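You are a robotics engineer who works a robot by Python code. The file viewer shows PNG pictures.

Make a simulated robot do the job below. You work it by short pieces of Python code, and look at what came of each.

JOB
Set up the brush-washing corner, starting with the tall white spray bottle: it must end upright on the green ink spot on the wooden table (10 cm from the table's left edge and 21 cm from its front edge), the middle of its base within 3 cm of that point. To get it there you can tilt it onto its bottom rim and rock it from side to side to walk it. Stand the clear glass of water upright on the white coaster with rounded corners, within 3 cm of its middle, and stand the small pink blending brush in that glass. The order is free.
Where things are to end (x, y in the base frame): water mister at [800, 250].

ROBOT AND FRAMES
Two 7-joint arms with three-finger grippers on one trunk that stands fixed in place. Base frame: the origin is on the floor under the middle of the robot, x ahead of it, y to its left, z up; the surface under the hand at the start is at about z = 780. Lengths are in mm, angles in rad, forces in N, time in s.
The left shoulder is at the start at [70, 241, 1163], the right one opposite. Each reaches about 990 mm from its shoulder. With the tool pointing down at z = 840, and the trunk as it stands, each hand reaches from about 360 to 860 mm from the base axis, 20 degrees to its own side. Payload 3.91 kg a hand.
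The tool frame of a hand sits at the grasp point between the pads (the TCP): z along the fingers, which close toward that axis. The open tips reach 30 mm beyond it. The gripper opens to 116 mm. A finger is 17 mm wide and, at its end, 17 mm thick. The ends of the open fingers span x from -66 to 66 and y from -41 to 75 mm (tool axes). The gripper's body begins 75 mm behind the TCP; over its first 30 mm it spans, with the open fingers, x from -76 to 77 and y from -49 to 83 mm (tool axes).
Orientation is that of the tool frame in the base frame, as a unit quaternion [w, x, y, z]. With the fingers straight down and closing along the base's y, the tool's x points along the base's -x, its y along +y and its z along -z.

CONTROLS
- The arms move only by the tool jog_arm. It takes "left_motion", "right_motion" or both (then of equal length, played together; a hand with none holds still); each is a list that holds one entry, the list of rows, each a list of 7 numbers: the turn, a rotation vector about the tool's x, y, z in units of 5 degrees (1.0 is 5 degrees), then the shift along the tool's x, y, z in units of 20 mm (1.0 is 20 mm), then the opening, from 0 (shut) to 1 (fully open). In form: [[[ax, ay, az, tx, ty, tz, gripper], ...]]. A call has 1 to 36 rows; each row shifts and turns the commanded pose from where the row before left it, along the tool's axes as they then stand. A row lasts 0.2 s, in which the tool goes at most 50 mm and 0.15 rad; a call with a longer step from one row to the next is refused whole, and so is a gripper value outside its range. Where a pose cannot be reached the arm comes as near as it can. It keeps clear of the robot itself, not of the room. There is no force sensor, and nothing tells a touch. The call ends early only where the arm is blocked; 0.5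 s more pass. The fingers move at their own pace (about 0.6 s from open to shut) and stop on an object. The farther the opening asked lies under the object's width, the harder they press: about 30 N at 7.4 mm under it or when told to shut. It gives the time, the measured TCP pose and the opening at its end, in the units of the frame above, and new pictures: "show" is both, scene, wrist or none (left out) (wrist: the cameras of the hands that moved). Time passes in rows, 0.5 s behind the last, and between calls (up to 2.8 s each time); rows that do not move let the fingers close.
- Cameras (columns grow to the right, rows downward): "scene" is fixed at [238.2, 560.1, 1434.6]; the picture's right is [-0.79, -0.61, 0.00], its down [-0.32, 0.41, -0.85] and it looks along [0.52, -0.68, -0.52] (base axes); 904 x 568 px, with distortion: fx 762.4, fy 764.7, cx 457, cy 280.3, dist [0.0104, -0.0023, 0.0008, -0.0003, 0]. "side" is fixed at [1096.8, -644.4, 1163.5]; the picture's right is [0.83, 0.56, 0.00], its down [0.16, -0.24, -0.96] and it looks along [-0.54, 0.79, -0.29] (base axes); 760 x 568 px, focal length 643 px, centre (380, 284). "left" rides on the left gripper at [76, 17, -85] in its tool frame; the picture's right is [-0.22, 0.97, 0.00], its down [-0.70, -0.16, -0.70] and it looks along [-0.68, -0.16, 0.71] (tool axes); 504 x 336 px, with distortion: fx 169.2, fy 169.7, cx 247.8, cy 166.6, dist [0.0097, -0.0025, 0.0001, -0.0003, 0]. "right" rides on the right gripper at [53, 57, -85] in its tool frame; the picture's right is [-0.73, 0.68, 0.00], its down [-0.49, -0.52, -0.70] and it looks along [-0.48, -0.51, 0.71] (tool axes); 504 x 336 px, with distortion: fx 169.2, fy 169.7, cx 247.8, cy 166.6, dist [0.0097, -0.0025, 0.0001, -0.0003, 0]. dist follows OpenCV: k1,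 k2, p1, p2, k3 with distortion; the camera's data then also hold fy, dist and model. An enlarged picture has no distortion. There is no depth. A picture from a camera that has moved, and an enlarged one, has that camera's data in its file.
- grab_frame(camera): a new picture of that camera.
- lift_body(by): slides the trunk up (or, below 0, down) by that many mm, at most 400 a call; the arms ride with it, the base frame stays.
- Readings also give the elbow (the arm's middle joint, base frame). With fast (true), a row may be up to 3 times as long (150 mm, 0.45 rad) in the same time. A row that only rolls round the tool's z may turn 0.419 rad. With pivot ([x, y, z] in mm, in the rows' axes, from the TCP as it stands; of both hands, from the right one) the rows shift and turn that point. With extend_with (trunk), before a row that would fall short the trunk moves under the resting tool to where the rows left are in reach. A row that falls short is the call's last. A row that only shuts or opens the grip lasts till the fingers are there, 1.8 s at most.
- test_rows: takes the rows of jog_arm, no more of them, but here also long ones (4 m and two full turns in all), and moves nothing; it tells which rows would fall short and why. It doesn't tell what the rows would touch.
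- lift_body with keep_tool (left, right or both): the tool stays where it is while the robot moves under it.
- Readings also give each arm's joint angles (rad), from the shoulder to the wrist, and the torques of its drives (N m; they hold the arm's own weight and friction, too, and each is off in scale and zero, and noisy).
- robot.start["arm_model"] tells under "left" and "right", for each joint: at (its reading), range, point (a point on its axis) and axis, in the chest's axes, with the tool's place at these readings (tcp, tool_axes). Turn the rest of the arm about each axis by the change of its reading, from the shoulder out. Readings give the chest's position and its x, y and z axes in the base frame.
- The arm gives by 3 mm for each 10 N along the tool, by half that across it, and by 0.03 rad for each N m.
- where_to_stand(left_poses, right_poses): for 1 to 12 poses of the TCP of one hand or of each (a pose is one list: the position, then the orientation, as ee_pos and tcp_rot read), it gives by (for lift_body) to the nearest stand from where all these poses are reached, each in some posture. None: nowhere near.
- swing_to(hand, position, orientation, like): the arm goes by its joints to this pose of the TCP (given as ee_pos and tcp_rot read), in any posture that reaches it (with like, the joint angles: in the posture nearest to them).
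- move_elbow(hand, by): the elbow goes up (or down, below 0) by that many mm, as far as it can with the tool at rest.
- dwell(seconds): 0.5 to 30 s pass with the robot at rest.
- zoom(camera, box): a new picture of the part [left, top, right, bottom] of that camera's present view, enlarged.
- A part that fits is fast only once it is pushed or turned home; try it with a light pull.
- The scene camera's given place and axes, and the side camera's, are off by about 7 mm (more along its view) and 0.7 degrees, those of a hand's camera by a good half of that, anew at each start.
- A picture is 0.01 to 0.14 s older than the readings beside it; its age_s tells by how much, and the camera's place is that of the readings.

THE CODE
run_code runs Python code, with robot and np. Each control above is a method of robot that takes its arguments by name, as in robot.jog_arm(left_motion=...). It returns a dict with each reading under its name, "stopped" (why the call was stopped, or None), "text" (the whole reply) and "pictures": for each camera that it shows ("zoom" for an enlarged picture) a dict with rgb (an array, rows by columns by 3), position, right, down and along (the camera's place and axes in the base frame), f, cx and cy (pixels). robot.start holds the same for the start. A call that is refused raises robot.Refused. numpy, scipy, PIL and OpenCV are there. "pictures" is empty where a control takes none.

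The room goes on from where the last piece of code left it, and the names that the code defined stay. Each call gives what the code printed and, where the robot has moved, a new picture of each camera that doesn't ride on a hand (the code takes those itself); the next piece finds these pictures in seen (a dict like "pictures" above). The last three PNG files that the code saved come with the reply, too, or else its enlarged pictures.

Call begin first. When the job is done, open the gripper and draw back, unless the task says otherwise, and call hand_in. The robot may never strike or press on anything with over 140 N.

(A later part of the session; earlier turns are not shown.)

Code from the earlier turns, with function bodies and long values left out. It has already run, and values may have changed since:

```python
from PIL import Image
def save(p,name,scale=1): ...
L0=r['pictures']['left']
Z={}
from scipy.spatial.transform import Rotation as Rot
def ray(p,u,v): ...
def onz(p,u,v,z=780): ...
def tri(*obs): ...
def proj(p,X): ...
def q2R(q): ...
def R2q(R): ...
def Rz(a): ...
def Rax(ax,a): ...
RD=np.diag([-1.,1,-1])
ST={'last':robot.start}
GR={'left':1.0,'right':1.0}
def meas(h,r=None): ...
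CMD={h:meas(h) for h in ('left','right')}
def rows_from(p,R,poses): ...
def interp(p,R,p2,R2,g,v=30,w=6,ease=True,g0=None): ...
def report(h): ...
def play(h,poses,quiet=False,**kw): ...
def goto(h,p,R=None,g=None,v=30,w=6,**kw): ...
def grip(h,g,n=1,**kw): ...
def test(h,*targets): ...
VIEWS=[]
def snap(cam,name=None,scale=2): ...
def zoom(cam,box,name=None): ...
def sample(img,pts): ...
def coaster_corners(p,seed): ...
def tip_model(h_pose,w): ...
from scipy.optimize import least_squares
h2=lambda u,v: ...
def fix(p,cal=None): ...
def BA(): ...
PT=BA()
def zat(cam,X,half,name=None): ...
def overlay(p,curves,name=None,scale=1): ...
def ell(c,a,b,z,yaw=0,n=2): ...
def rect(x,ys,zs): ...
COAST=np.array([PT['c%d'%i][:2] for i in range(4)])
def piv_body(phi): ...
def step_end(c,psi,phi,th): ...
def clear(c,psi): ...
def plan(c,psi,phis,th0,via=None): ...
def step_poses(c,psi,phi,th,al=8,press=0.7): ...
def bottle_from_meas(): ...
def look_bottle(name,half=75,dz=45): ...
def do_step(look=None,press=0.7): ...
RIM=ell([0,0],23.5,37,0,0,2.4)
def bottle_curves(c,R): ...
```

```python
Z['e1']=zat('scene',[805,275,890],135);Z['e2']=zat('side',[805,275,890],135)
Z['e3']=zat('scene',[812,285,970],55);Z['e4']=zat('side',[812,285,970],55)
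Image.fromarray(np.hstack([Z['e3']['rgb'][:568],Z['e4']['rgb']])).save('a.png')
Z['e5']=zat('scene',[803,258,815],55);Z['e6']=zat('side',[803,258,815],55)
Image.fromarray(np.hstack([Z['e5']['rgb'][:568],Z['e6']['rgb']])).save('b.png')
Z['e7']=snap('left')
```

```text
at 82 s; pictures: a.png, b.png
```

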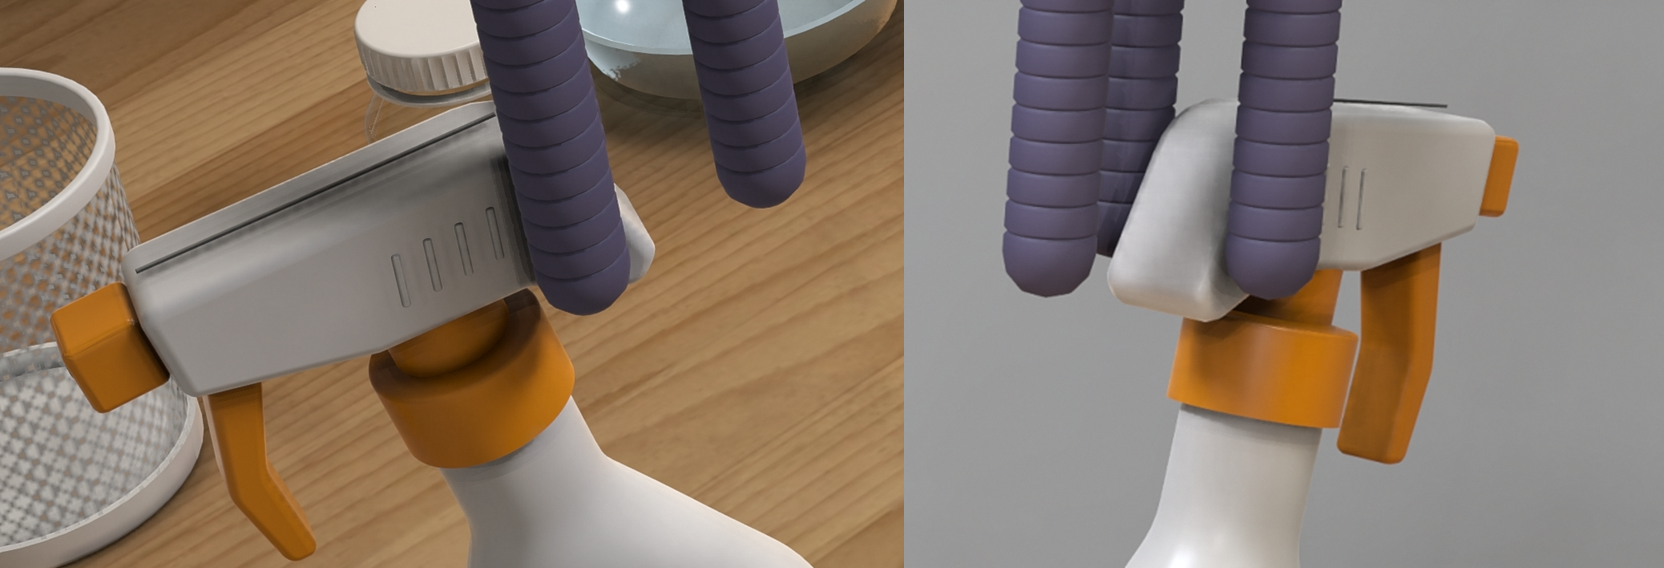

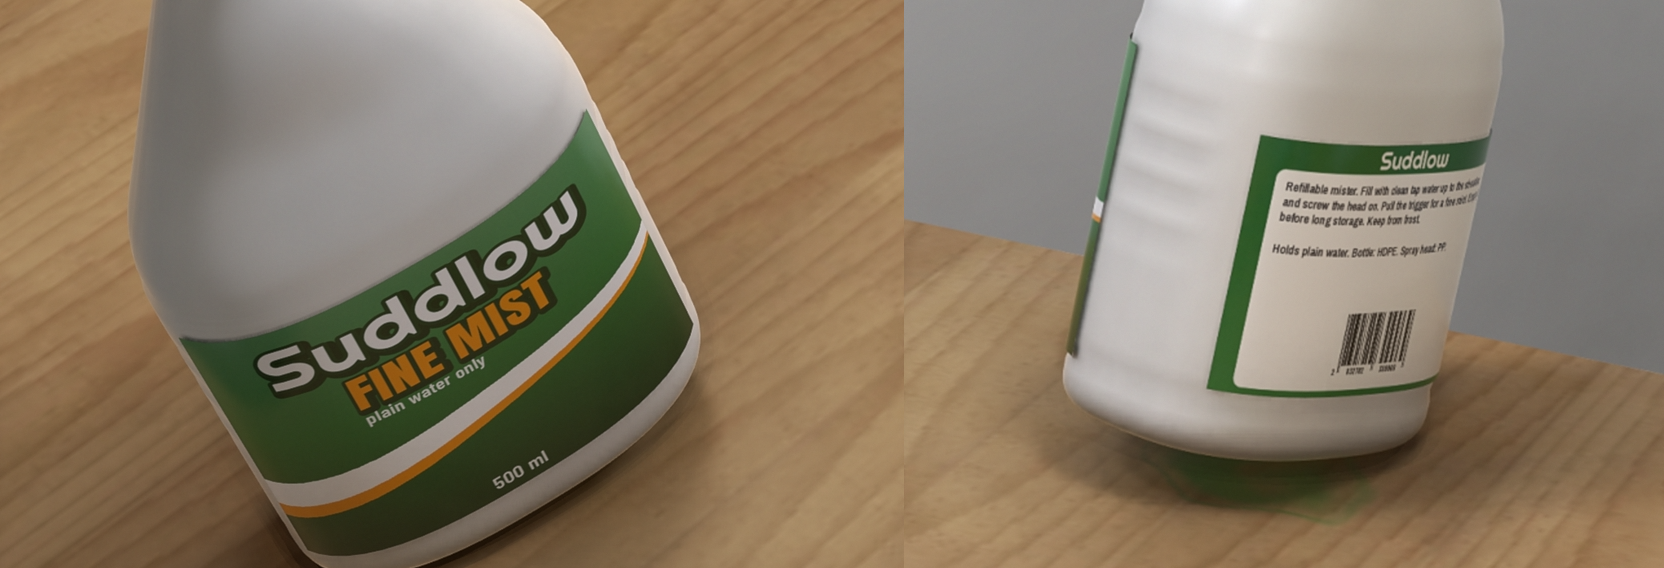

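```python
cB0=np.array([624.7,79.3,779.]);RB0=Rz(-0.7)
def hit(p,u,v):
    o,d=ray(fix(p),u,v); t=np.arange(300,1300,0.05); X=(o+t[:,None]*d-cB0)@RB0
    f=(abs(X[:,0])/26.5)**2.5+(abs(X[:,1])/41.5)**2.5; return X[np.argmax(f<1)]
BP={'tf':RB0.T@(PT['tf']-cB0),'tb':RB0.T@(PT['tb']-cB0),'ftl':hit(Z['bs'],390,283),'fbl':hit(Z['bs'],396,527),'ml':hit(Z['bs'],579,421),
    'btl':hit(Z['bd'],345,233),'bbl':hit(Z['bd'],344,481),'bar':hit(Z['bd'],488,380)}
print(BP)
def fitpose(obs,x0):
    def res(x):
        R=Rot.from_rotvec(x[3:],degrees=True).as_matrix();out=[]
        for p,n,u,v in obs:
            X=x[:3]+R@BP[n];q=fix(p);d=(X-q['position'])@q['along'];out+=list((proj(q,X)[0]-[u,v])*d/q['f'])
        return np.array(out)
    s=least_squares(res,np.array(x0,float));print(res(s.x)); return s.x[:3],Rot.from_rotvec(s.x[3:],degrees=True).as_matrix()
c1,R1=fitpose([(Z['e3'],'tf',137,271),(Z['e4'],'tf',543,105),(Z['e7'],'tb',*h2(513,276)),(Z['e5'],'ftl',180,338),(Z['e5'],'fbl',307,551),(Z['e5'],'ml',521,469),(Z['e6'],'btl',357,135),(Z['e6'],'bbl',303,389),(Z['e6'],'bar',473,338)],[800,250,786,-10,0,-30])
print(c1,R1*100,'tilt',np.degrees(np.arccos(R1[2,2])),'yaw',np.degrees(np.arctan2(R1[1,0],R1[0,0])))
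W=RIM@R1.T+c1;print('lowest',W[np.argmin(W[:,2])])
for X in tip_model(meas('left'),30.4): print('tip in body',R1.T@(X-c1),'up30',R1.T@(X+[0,0,20]-c1))
cur=bottle_curves(c1,R1)
Image.fromarray(np.hstack([overlay(Z['e1'],cur)[:568],overlay(Z['e2'],cur)])).save('a.png')
```

```text
{'tf': array([  0.2,  40.9, 225.9]), 'tb': array([  0.2, -25. , 222.7]), 'ftl': array([-13.3,  38.3,  73.1]), 'fbl': array([-13.3,  38.4,  10.6]), 'ml': array([-26.5,  -0.4,  14.7]), 'btl': array([ 17.2, -35.1,  63.4]), 'bbl': array([ 17.3, -35. ,  13.7]), 'bar': array([26.5,  0.6, 24. ])}
[-1.  -0.1 -0.4  0.2 -0.1  0.9 -0.2 -0.   0.3 -0.  -0.4  0.1  0.2  0.1
  0.2 -0.2 -0.5  0.8]
[794.2 260.4 785.1] [[ 94.2  32.7   7.7]
 [-33.6  92.8  16.3]
 [ -1.8 -18.   98.4]] tilt 10.415150245833757 yaw -19.635336634666647
lowest [809.2 293.6 778.4]
tip in body [ 19.3 -34.4 195.3] up30 [ 18.9 -38.  214.9]
tip in body [ -7.  -65.3 188.9] up30 [ -7.4 -68.9 208.6]
tip in body [-21.2 -27.4 196. ] up30 [-21.6 -31.  215.7]
at 82 s; pictures: a.png
```

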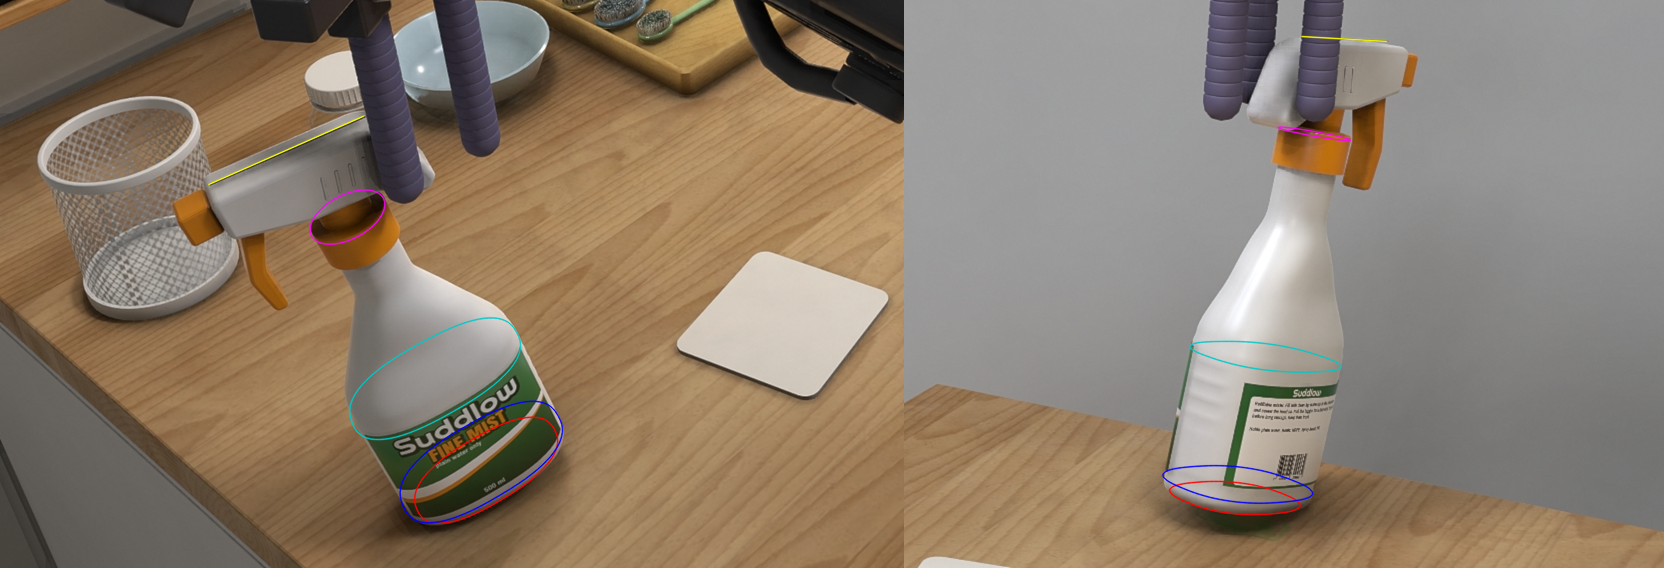

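```python
pm,Rm=meas('left'); pc,Rc=CMD['left']
Pc=W[np.argmin(W[:,2])].copy()
p0=np.array([pc[0],pc[1],pm[2]-2.0])
r=goto('left',p0,Rc,v=2); print(r['left_joint torques'])
ax=np.cross(R1[:,2],[0,0,1]); ang=np.degrees(np.arccos(R1[2,2]))
def rock(s):
    Q=Rax(ax,ang*s); return (Pc+Q@(p0-Pc),Q@Rc,GR['left'])
r=play('left',[rock(s) for s in np.linspace(0,0.55,9)[1:]]); print(r['left_joint torques'])
Q=Rax(ax,ang*0.55); cur=bottle_curves(Pc+Q@(c1-Pc),Q@R1)
a=zat('scene',[800,265,890],135);b=zat('side',[800,265,890],135)
Image.fromarray(np.hstack([overlay(a,cur)[:568],overlay(b,cur)])).save('a.png')
```

```text
left t 83.3 pos [ 792.6  256.2 1005.3] err [-0.3  1.8  2.8] rot err [0.2 0.1 0. ] w 30.4 stopped None
[28.59, -0.09, 4.83, -5.66, 0.05, -0.48, -0.29]
left t 85.2 pos [ 782.7  235.9 1000.8] err [-0.7  1.6  3.7] rot err [ 0.3 -0.1  0.1] w 30.4 stopped None
[29.49, 0.04, 5.45, -6.39, 0.14, -0.23, -0.39]
at 85 s; pictures: scene, side, a.png
```

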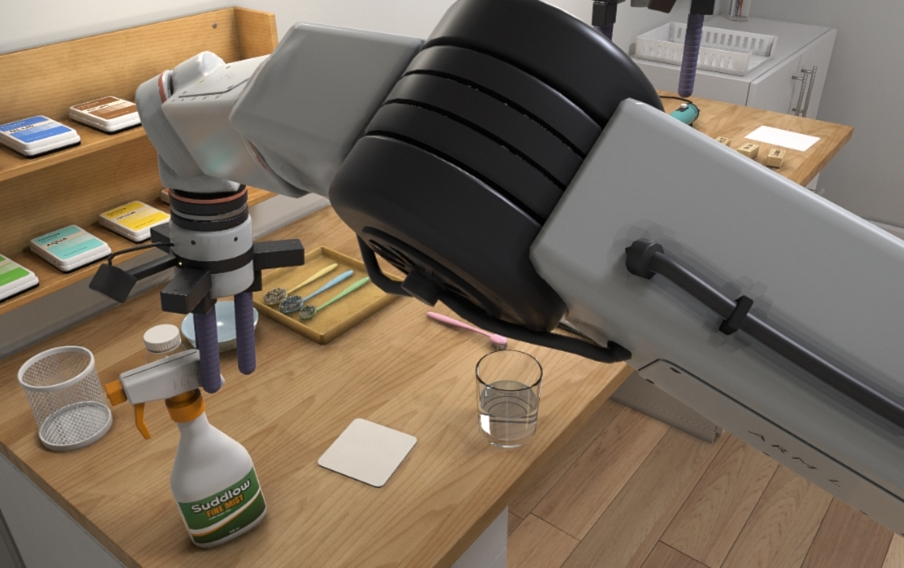

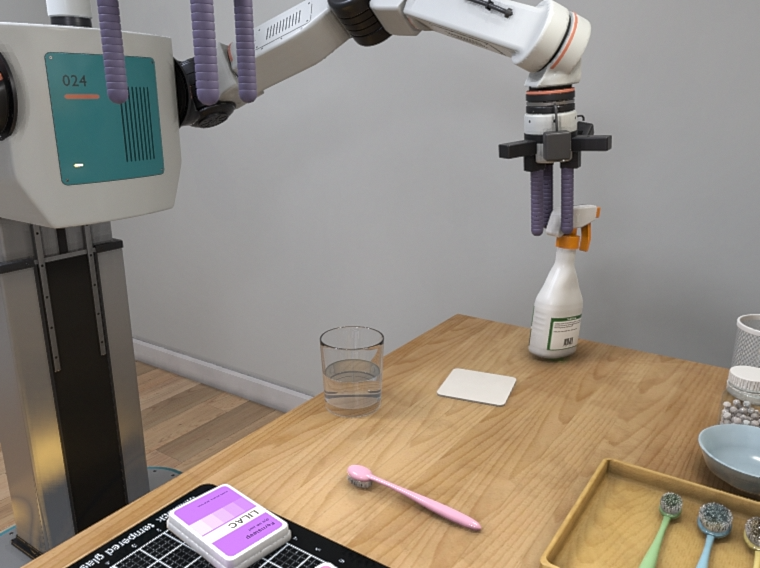

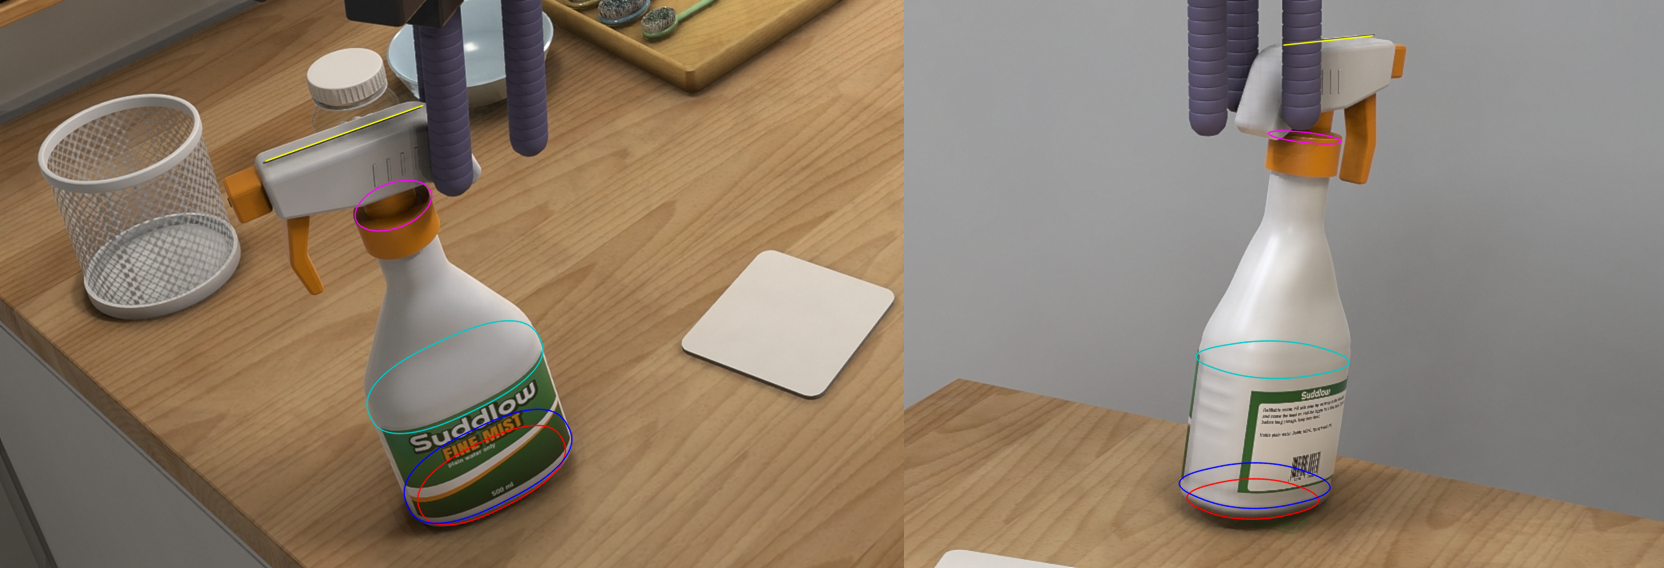

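```python
ss=np.linspace(0.55,1.0,9)[1:]
r=play('left',[(rock(s)[0]+[0,0,1.5*(s-.55)/.45],rock(s)[1],GR['left']) for s in ss]); print(r['left_joint torques'])
Q=Rax(ax,ang); c2,R2=Pc+Q@(c1-Pc),Q@R1; print(c2); cur=bottle_curves(c2,R2)
a=zat('scene',[800,265,890],135);b=zat('side',[800,265,890],135)
Image.fromarray(np.hstack([overlay(a,cur)[:568],overlay(b,cur)])).save('a.png')
snap('left','b.png');
```

```text
left t 87.1 pos [774.6 219.8 995.1] err [-1.3  1.4  2.5] rot err [ 0.1 -0.3 -0.2] w 30.4 stopped None
[27.89, 1.49, 6.23, -6.46, -0.02, -0.51, -0.37]
[794.  259.9 778.4]
at 87 s; pictures: scene, side, a.png, b.png
```

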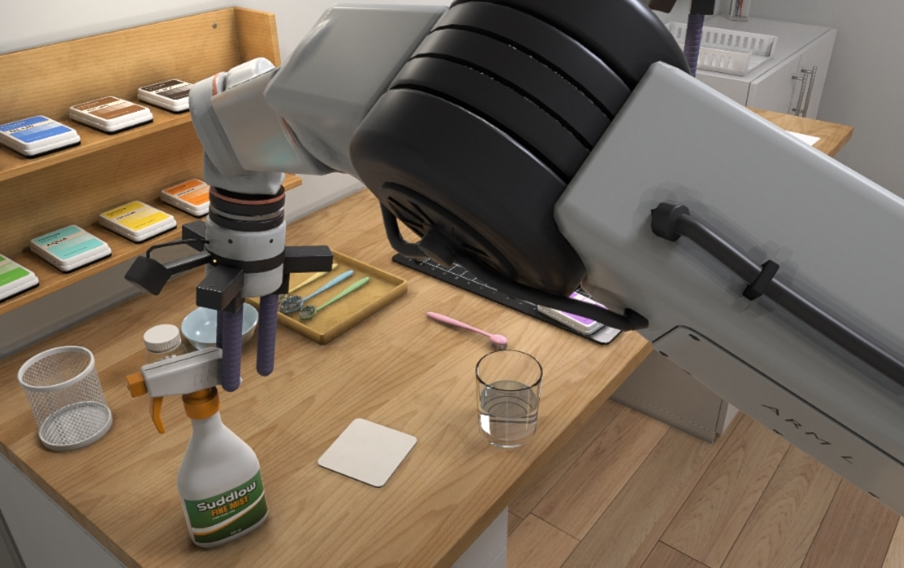

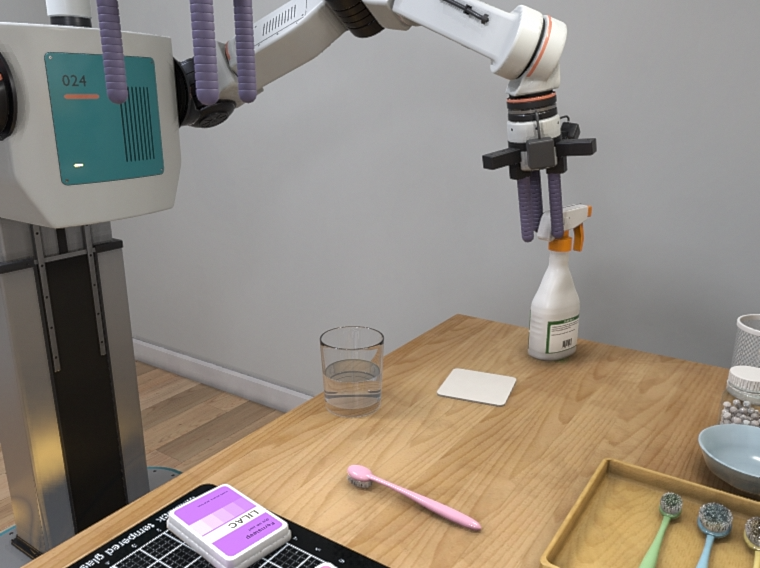

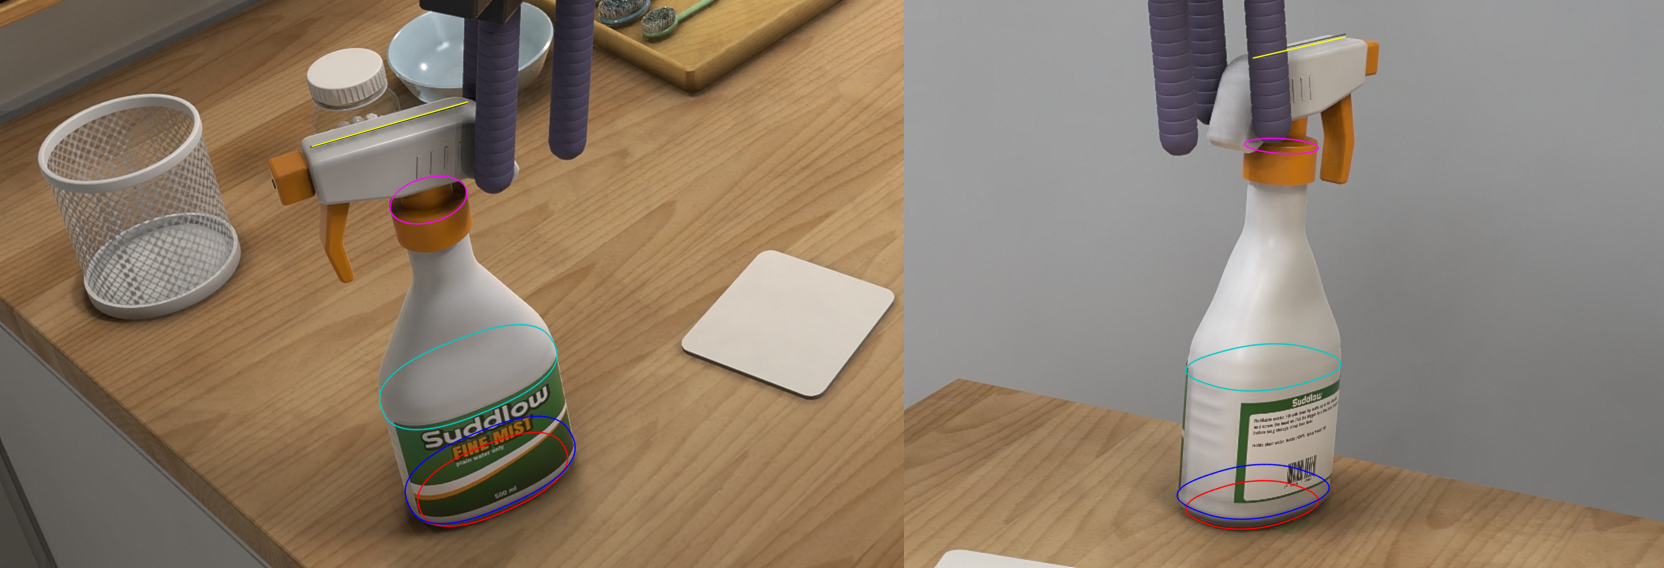

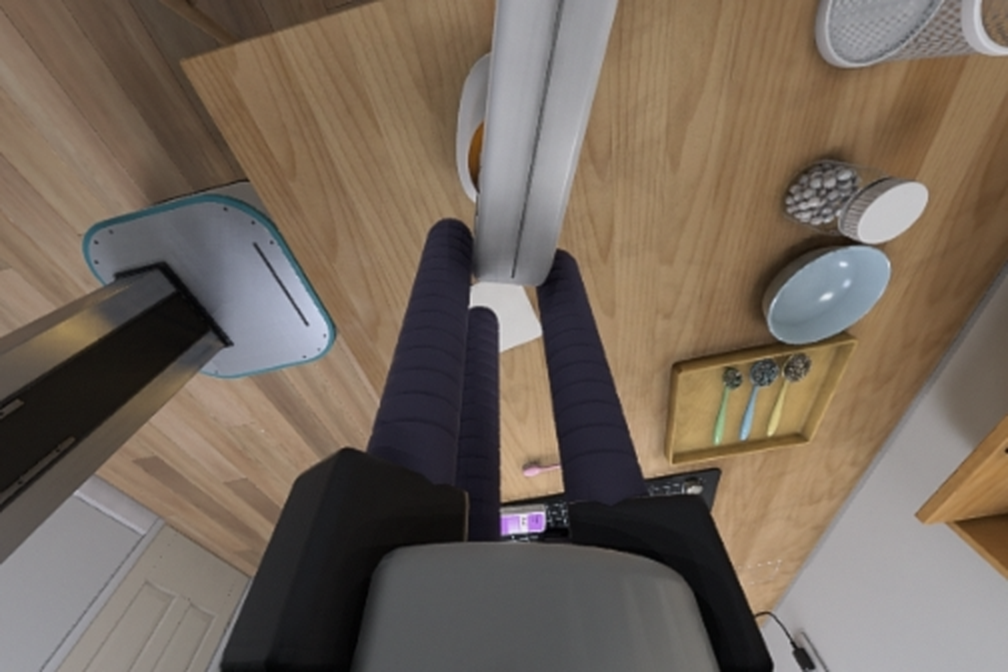

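```python
p,R=CMD['left']
play('left',[(p+[0,0,1],R,g) for g in (0.24,0.28,0.33,0.4,0.5,0.6,0.7,0.7)])
goto('left',p-R[:,2]*85,R,v=20)
Z['f1']=zat('scene',[796,262,890],135);Z['f2']=zat('side',[796,262,890],135)
Image.fromarray(np.hstack([overlay(Z['f1'],cur)[:568],overlay(Z['f2'],cur)])).save('a.png')
```

```text
left t 89.4 pos [775.1 219.8 994.2] err [-0.8  1.4  0.6] rot err [ 0.2  0.1 -0.1] w 81.1 stopped None
left t 91.2 pos [ 769.   205.2 1075.1] err [-0.3  0.7 -1.1] rot err [ 0.2  0.1 -0.1] w 81.1 stopped None
at 91 s; pictures: scene, side, a.png
```

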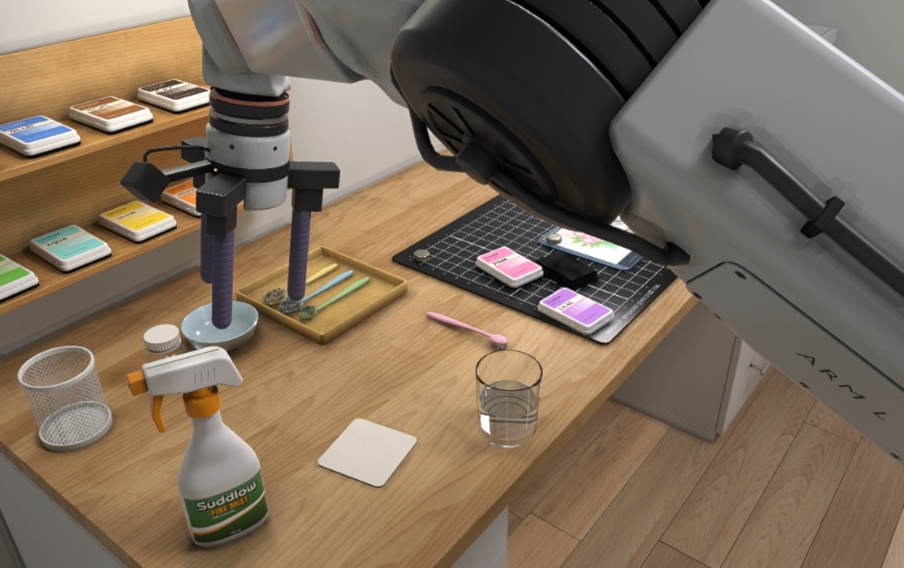

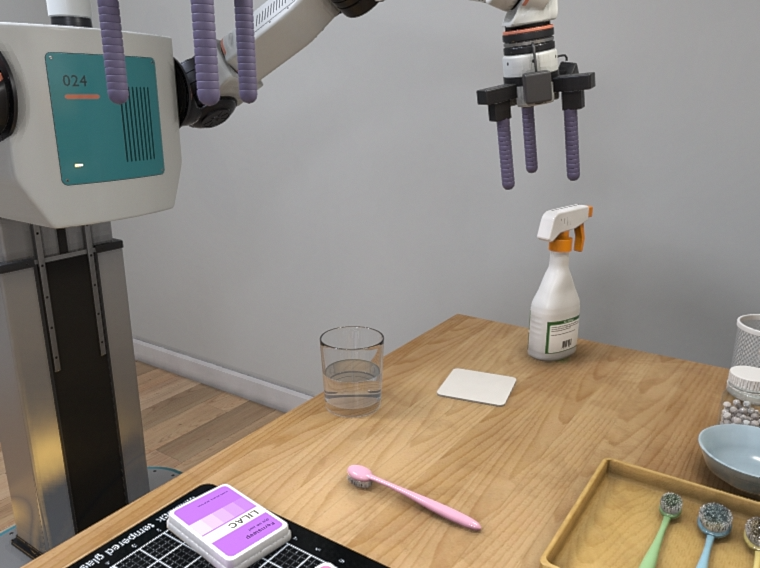

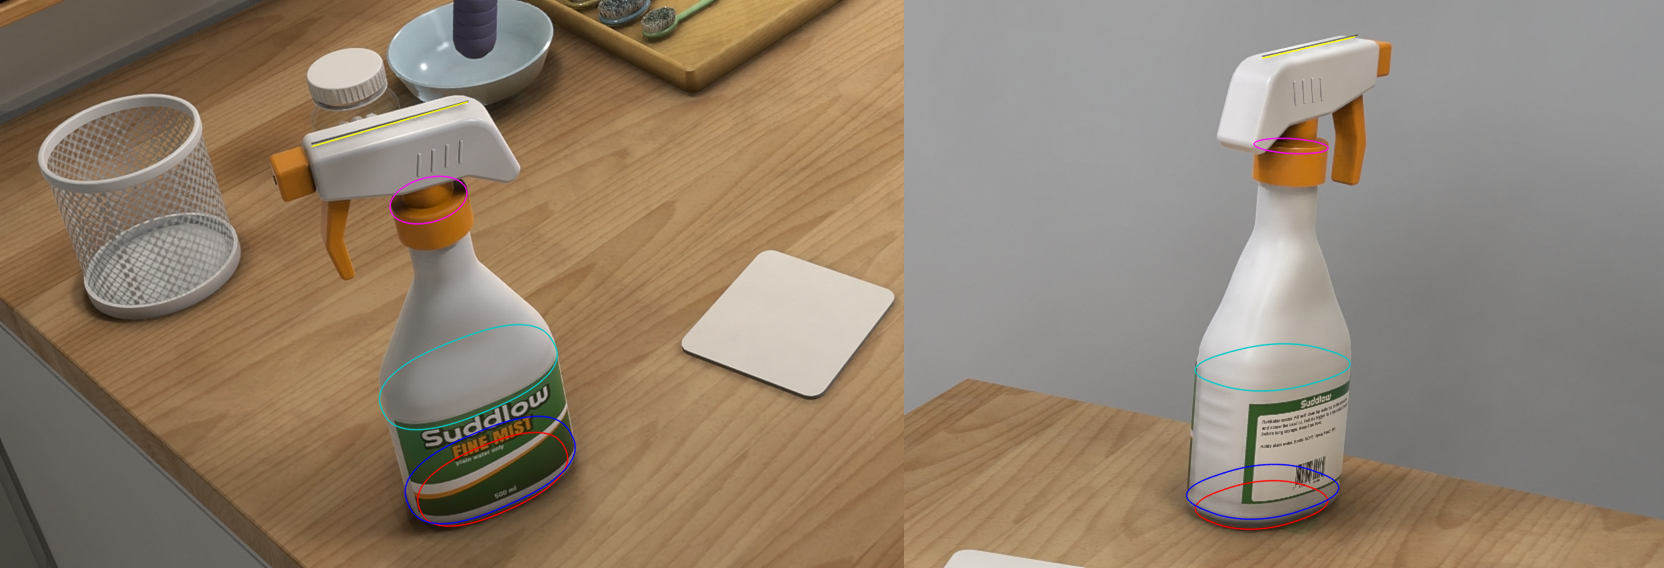

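```python
s1=fix(Z['s1']);d1=fix(Z['d1'])
rimobs=[(s1,511,186),(s1,664,182),(s1,590,136),(s1,585,229),(s1,530,153),(s1,648,213),(d1,83,357),(d1,242,355),(d1,162,324),(d1,165,381),(fix(VIEWS[3]),*h2(535,296)),(fix(VIEWS[3]),*h2(571,262))]
def res(x): return [np.linalg.norm(onz(p,u,v,x[2])[:2]-x[:2])-x[3] for p,u,v in rimobs]
s=least_squares(res,[640,-45,870,38]);print(s.x,np.array(res(s.x)))
GL=s.x
Z['g1']=zat('scene',[GL[0],GL[1],825],70);Z['g2']=zat('side',[GL[0],GL[1],825],70)
cur=[ell(GL,GL[3],GL[3],GL[2]),ell(GL,GL[3]-4,GL[3]-4,779),ell(GL,GL[3]-4,GL[3]-4,830),ell(GL,GL[3]-6,GL[3]-6,790)]
Image.fromarray(np.hstack([overlay(Z['g1'],cur)[:568],overlay(Z['g2'],cur)])).save('a.png')
Image.fromarray(np.hstack([Z['g1']['rgb'][:568],Z['g2']['rgb']])).save('b.png')
CC=COAST.mean(0);print(CC)
```

```text
[642.8 -46.2 870.6  39.4] [ 0.3  0.1  0.2 -0.6 -1.4 -0.2  0.4  0.9  0.2 -0.  -0.3  0.3]
[752.1  89.1]
at 91 s; pictures: a.png, b.png
```

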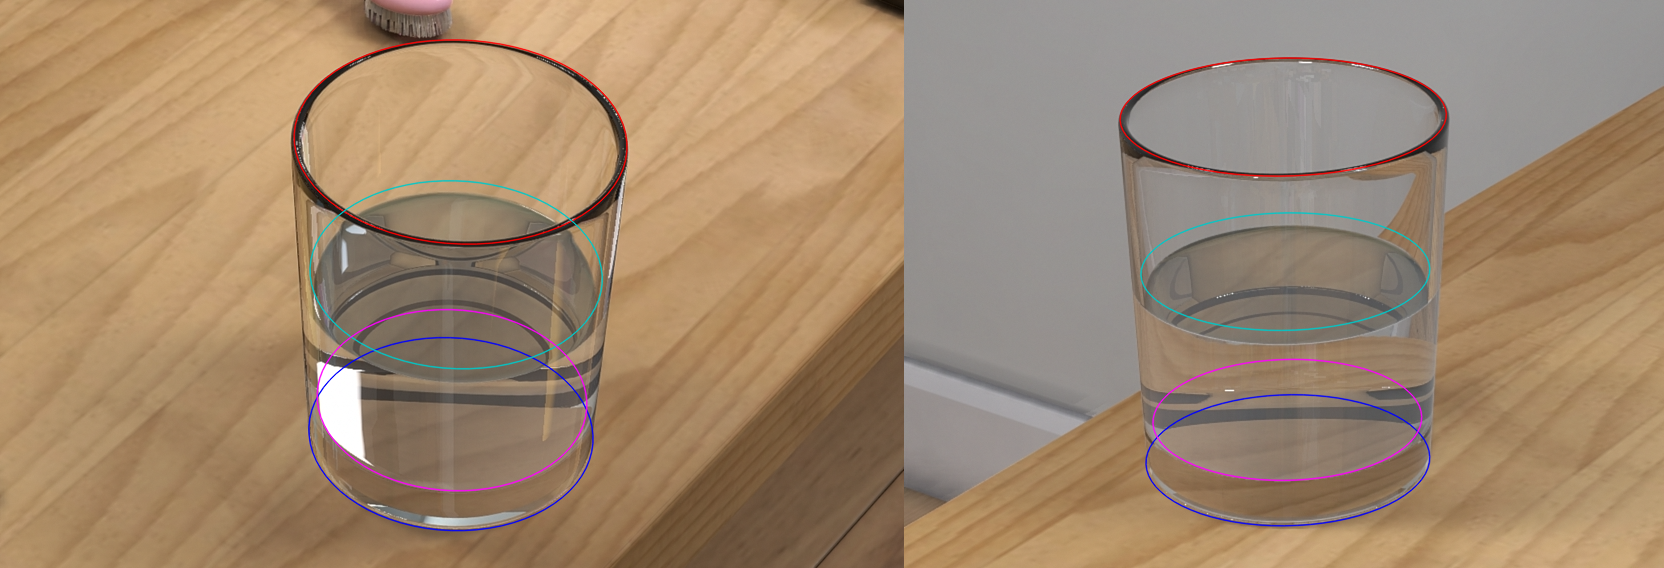

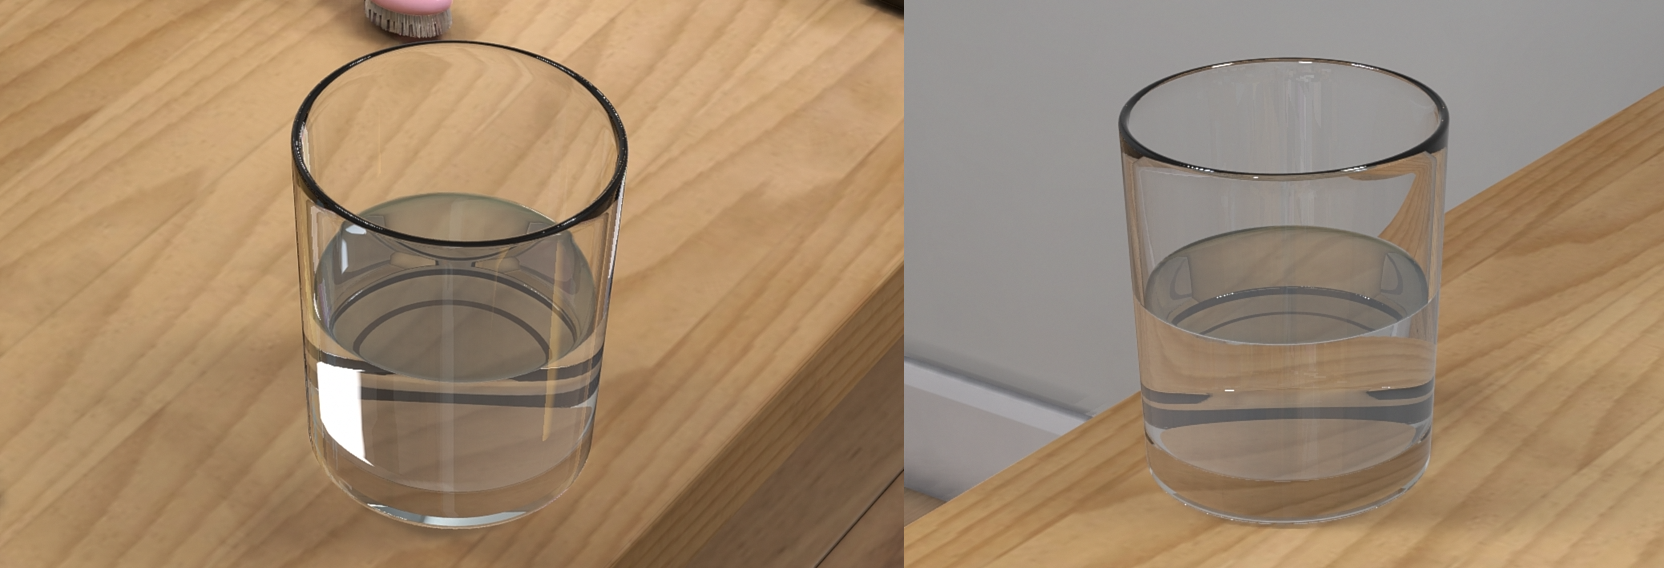

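```python
RGl=Rz(15)@RD
test('left',([643,-46,1060],RGl),([643,-46,850],RGl),([643,-46,880],RGl),([752,89,880],RGl),([752,89,853],RGl))
goto('left',[740,150,1100],Rz(-70)@RD,g=1.0)
goto('left',[GL[0],GL[1],1050],RGl)
r=goto('left',[GL[0],GL[1],925],RGl,v=25)
print(r['left_elbow'],r['left_joint angles'])
overlay(snap('left'),cur,'a.png',2);
```

```text
every row is in reach
left t 92.8 pos [ 740.   150.9 1101.2] err [0.  0.9 1.2] rot err [ 0.2  0.  -0. ] w 115.8 stopped None
left t 98.3 pos [ 641.6  -45.7 1049.3] err [-1.2  0.5 -0.7] rot err [ 0.4 -0.1  0.1] w 115.8 stopped None
left t 100.3 pos [641.6 -43.9 925.4] err [-1.2  2.3  0.4] rot err [0.3 0.  0.1] w 115.8 stopped None
[363.2, 136.7, 1364.1] [2.264, -0.251, 0.429, 1.349, 0.056, -1.066, 1.154]
at 100 s; pictures: scene, side, a.png
```

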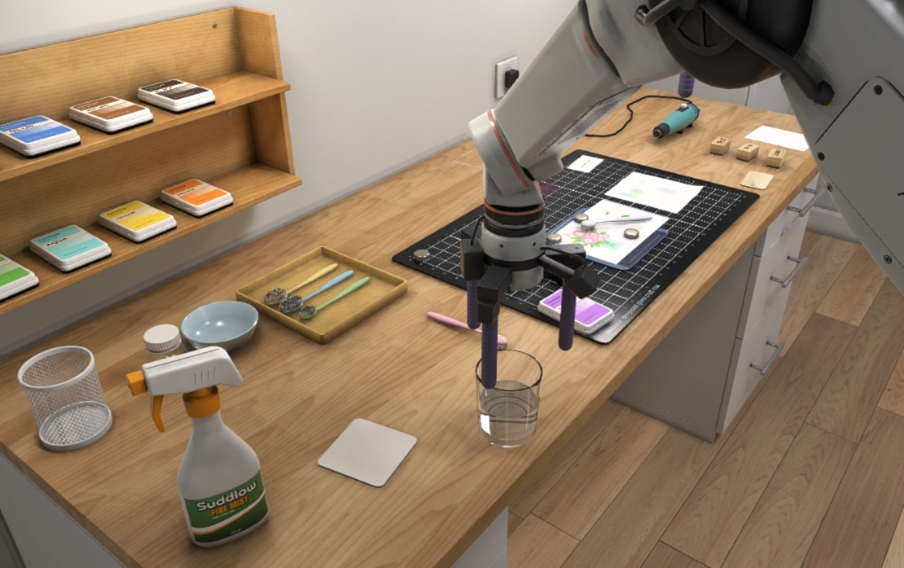

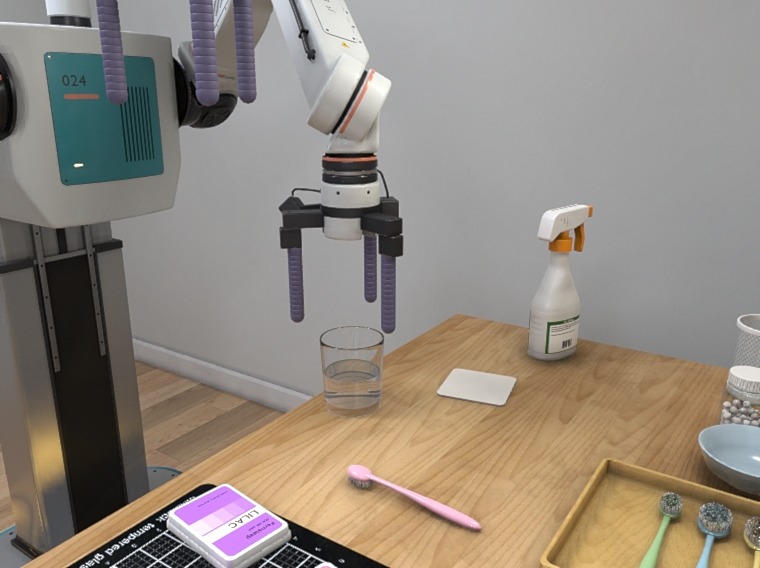

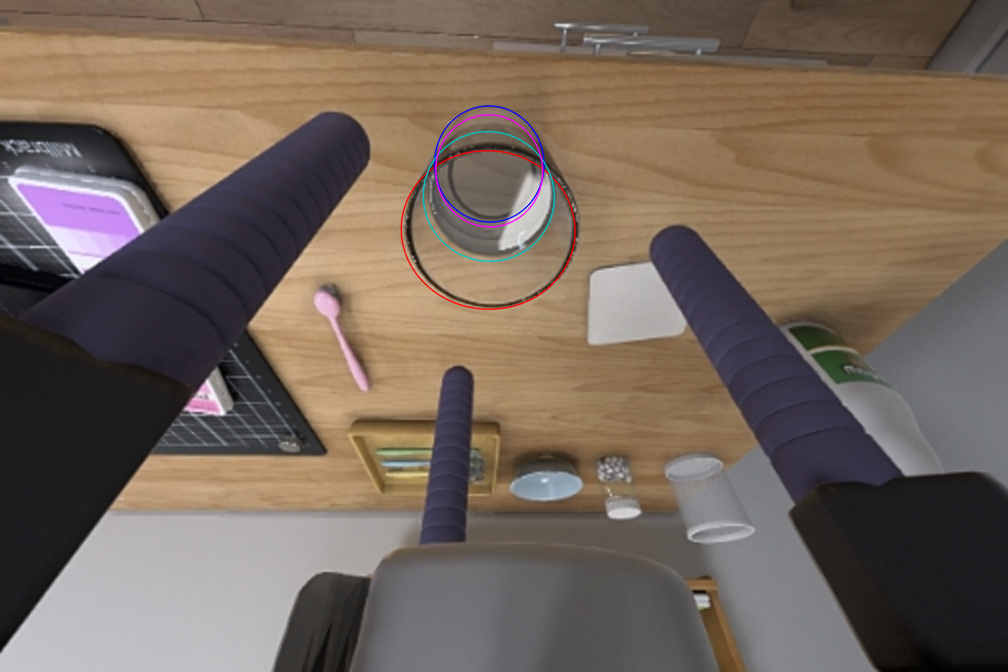

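```python
goto('left',[GL[0]-0.3,GL[1]-1.0,850],RGl,v=18)
p,R=CMD['left']
r=play('left',[(p,R,g) for g in (0.9,0.8,0.75,0.71,0.67,0.625,0.625,0.625)]); print(r['left_joint torques'])
PG=meas('left')[0].copy()
r=goto('left',p+[0,0,25],R,v=8); print(r['left_joint torques'])
a=zat('scene',[GL[0],GL[1],850],90);b=zat('side',[GL[0],GL[1],850],90)
dz=meas('left')[0]-PG
Image.fromarray(np.hstack([overlay(a,[k+dz for k in cur[:2]])[:568],overlay(b,[k+dz for k in cur[:2]])])).save('a.png')
```

```text
left t 102.0 pos [642.  -43.9 850.3] err [-0.5  3.3  0.3] rot err [0.3 0.  0.1] w 115.8 stopped None
left t 105.2 pos [641.1 -43.6 849. ] err [-1.4  3.6 -1. ] rot err [ 0.5 -0.1 -0.1] w 78.5 stopped None
[26.48, 7.29, 2.17, -6.93, 0.03, -0.77, -0.36]
left t 106.5 pos [640.5 -45.6 874.7] err [-2.   1.6 -0.3] rot err [ 0.5 -0.1 -0.1] w 78.5 stopped None
[28.87, 7.52, 3.6, -8.23, 0.16, -0.42, -0.33]
at 107 s; pictures: scene, side, a.png
```

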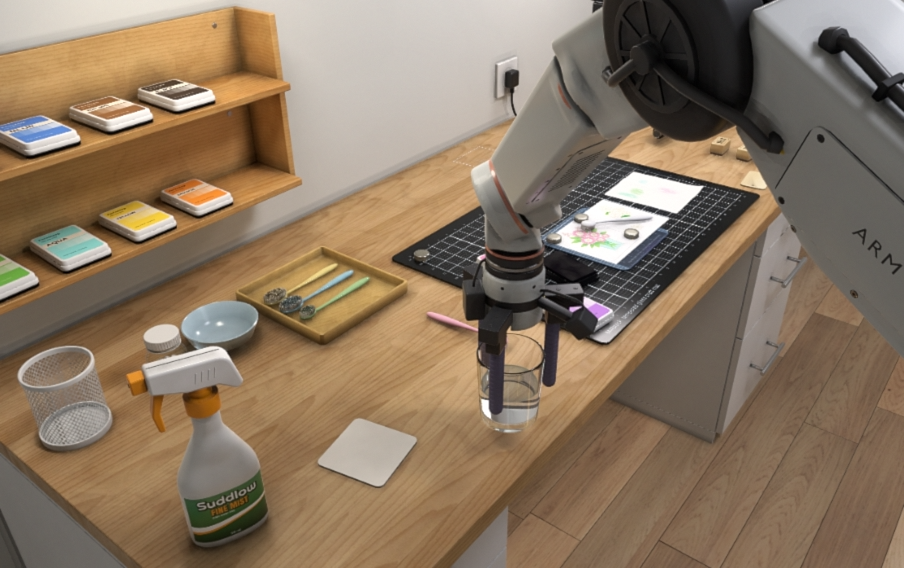

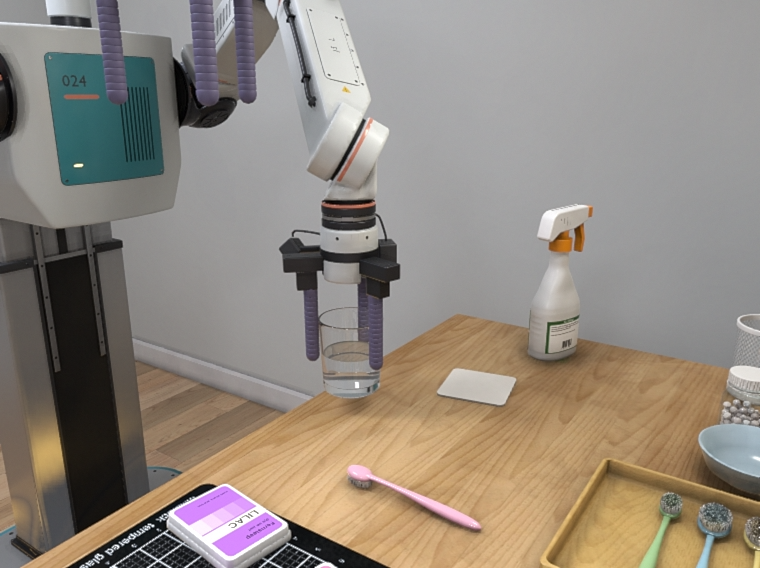

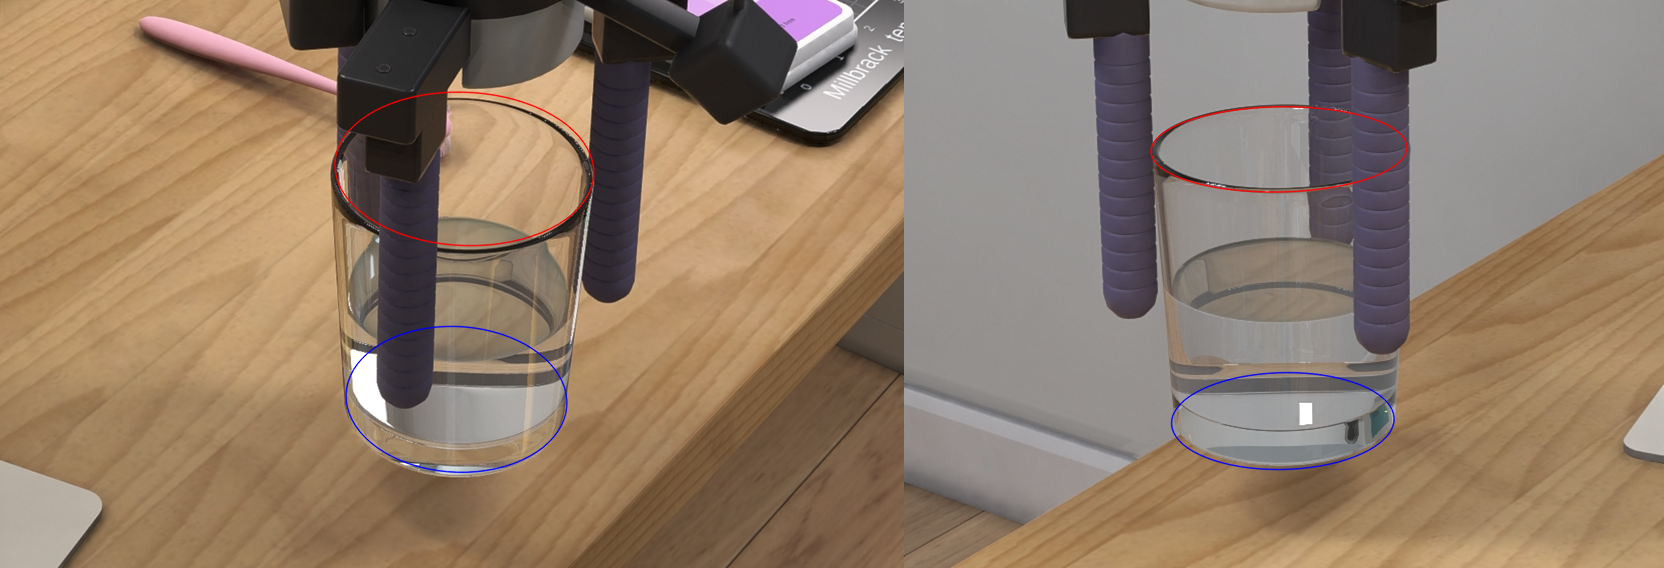

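```python
goto('left',[CC[0],CC[1],876],RGl,v=14)
r=goto('left',[CC[0],CC[1],858],RGl,v=5); print(r['left_joint torques'])
m=meas('left')[0]; g=[m[0],m[1]]; dz=m[2]-PG[2]
cur2=[ell(g,39.4,39.4,870.6+dz),ell(g,35.4,35.4,779+dz)]
a=zat('scene',[CC[0],CC[1],830],90);b=zat('side',[CC[0],CC[1],830],90)
Image.fromarray(np.hstack([overlay(a,cur2)[:568],overlay(b,cur2)])).save('a.png')
```

```text
left t 111.2 pos [751.2  92.  875.9] err [-0.9  2.9 -0.1] rot err [ 0.2  0.1 -0.2] w 78.5 stopped None
left t 112.8 pos [751.3  89.9 857.1] err [-0.8  0.8 -0.9] rot err [ 0.2  0.1 -0.2] w 78.5 stopped None
[34.51, 4.18, 3.44, -8.15, 0.03, -0.27, -0.34]
at 113 s; pictures: scene, side, a.png
```

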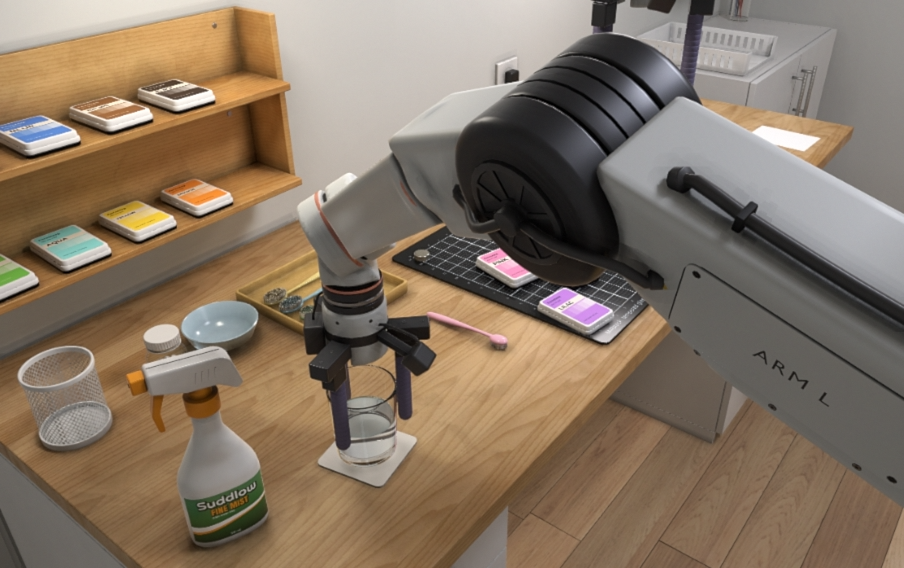

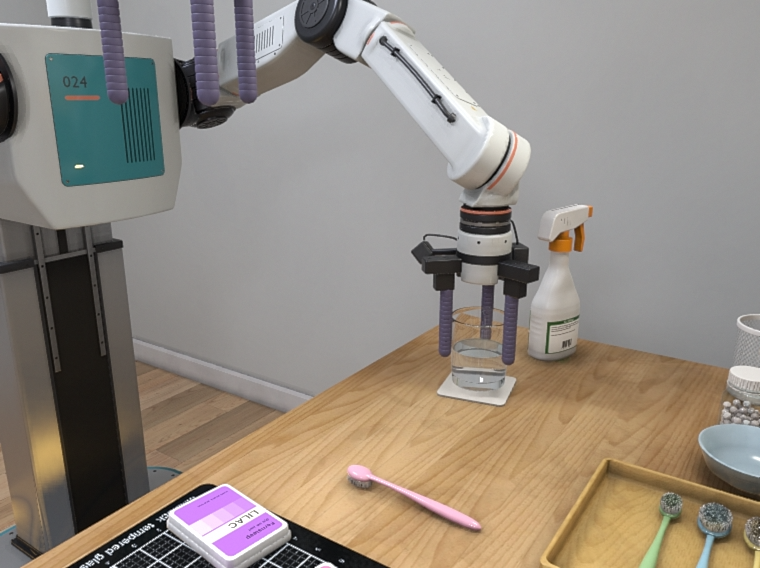

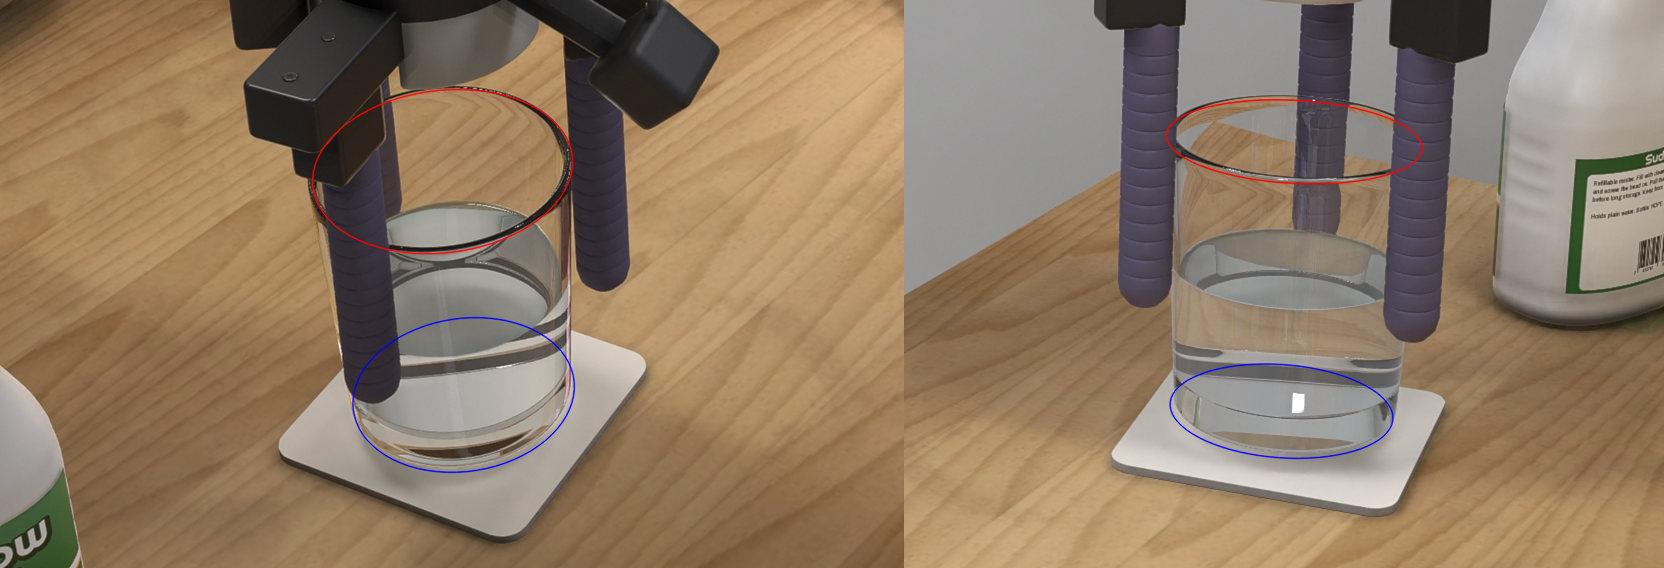

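```python
for z in (854.5,852.5,851):
    r=goto('left',[CC[0],CC[1]-0.5,z],RGl,v=2); print(r['left_joint torques'])
a=zat('scene',[CC[0],CC[1],800],50);b=zat('side',[CC[0],CC[1],800],50)
Image.fromarray(np.hstack([a['rgb'][:568],b['rgb']])).save('a.png')
```

```text
left t 113.6 pos [750.9  90.9 854.1] err [-1.2  2.3 -0.4] rot err [ 0.2  0.1 -0.2] w 78.5 stopped None
[34.62, 2.92, 4.03, -8.45, 0.11, -0.22, -0.39]
left t 114.3 pos [751.   89.8 852.2] err [-1.1  1.2 -0.3] rot err [ 0.2  0.1 -0.2] w 78.5 stopped None
[34.81, 2.53, 3.17, -8.65, 0.08, -0.22, -0.34]
left t 114.9 pos [751.   91.8 852.7] err [-1.1  3.2  1.7] rot err [ 0.2  0.  -0.2] w 78.5 stopped None
[33.96, 3.18, 3.02, -8.11, -0.05, -0.27, -0.22]
at 115 s; pictures: scene, side, a.png
```

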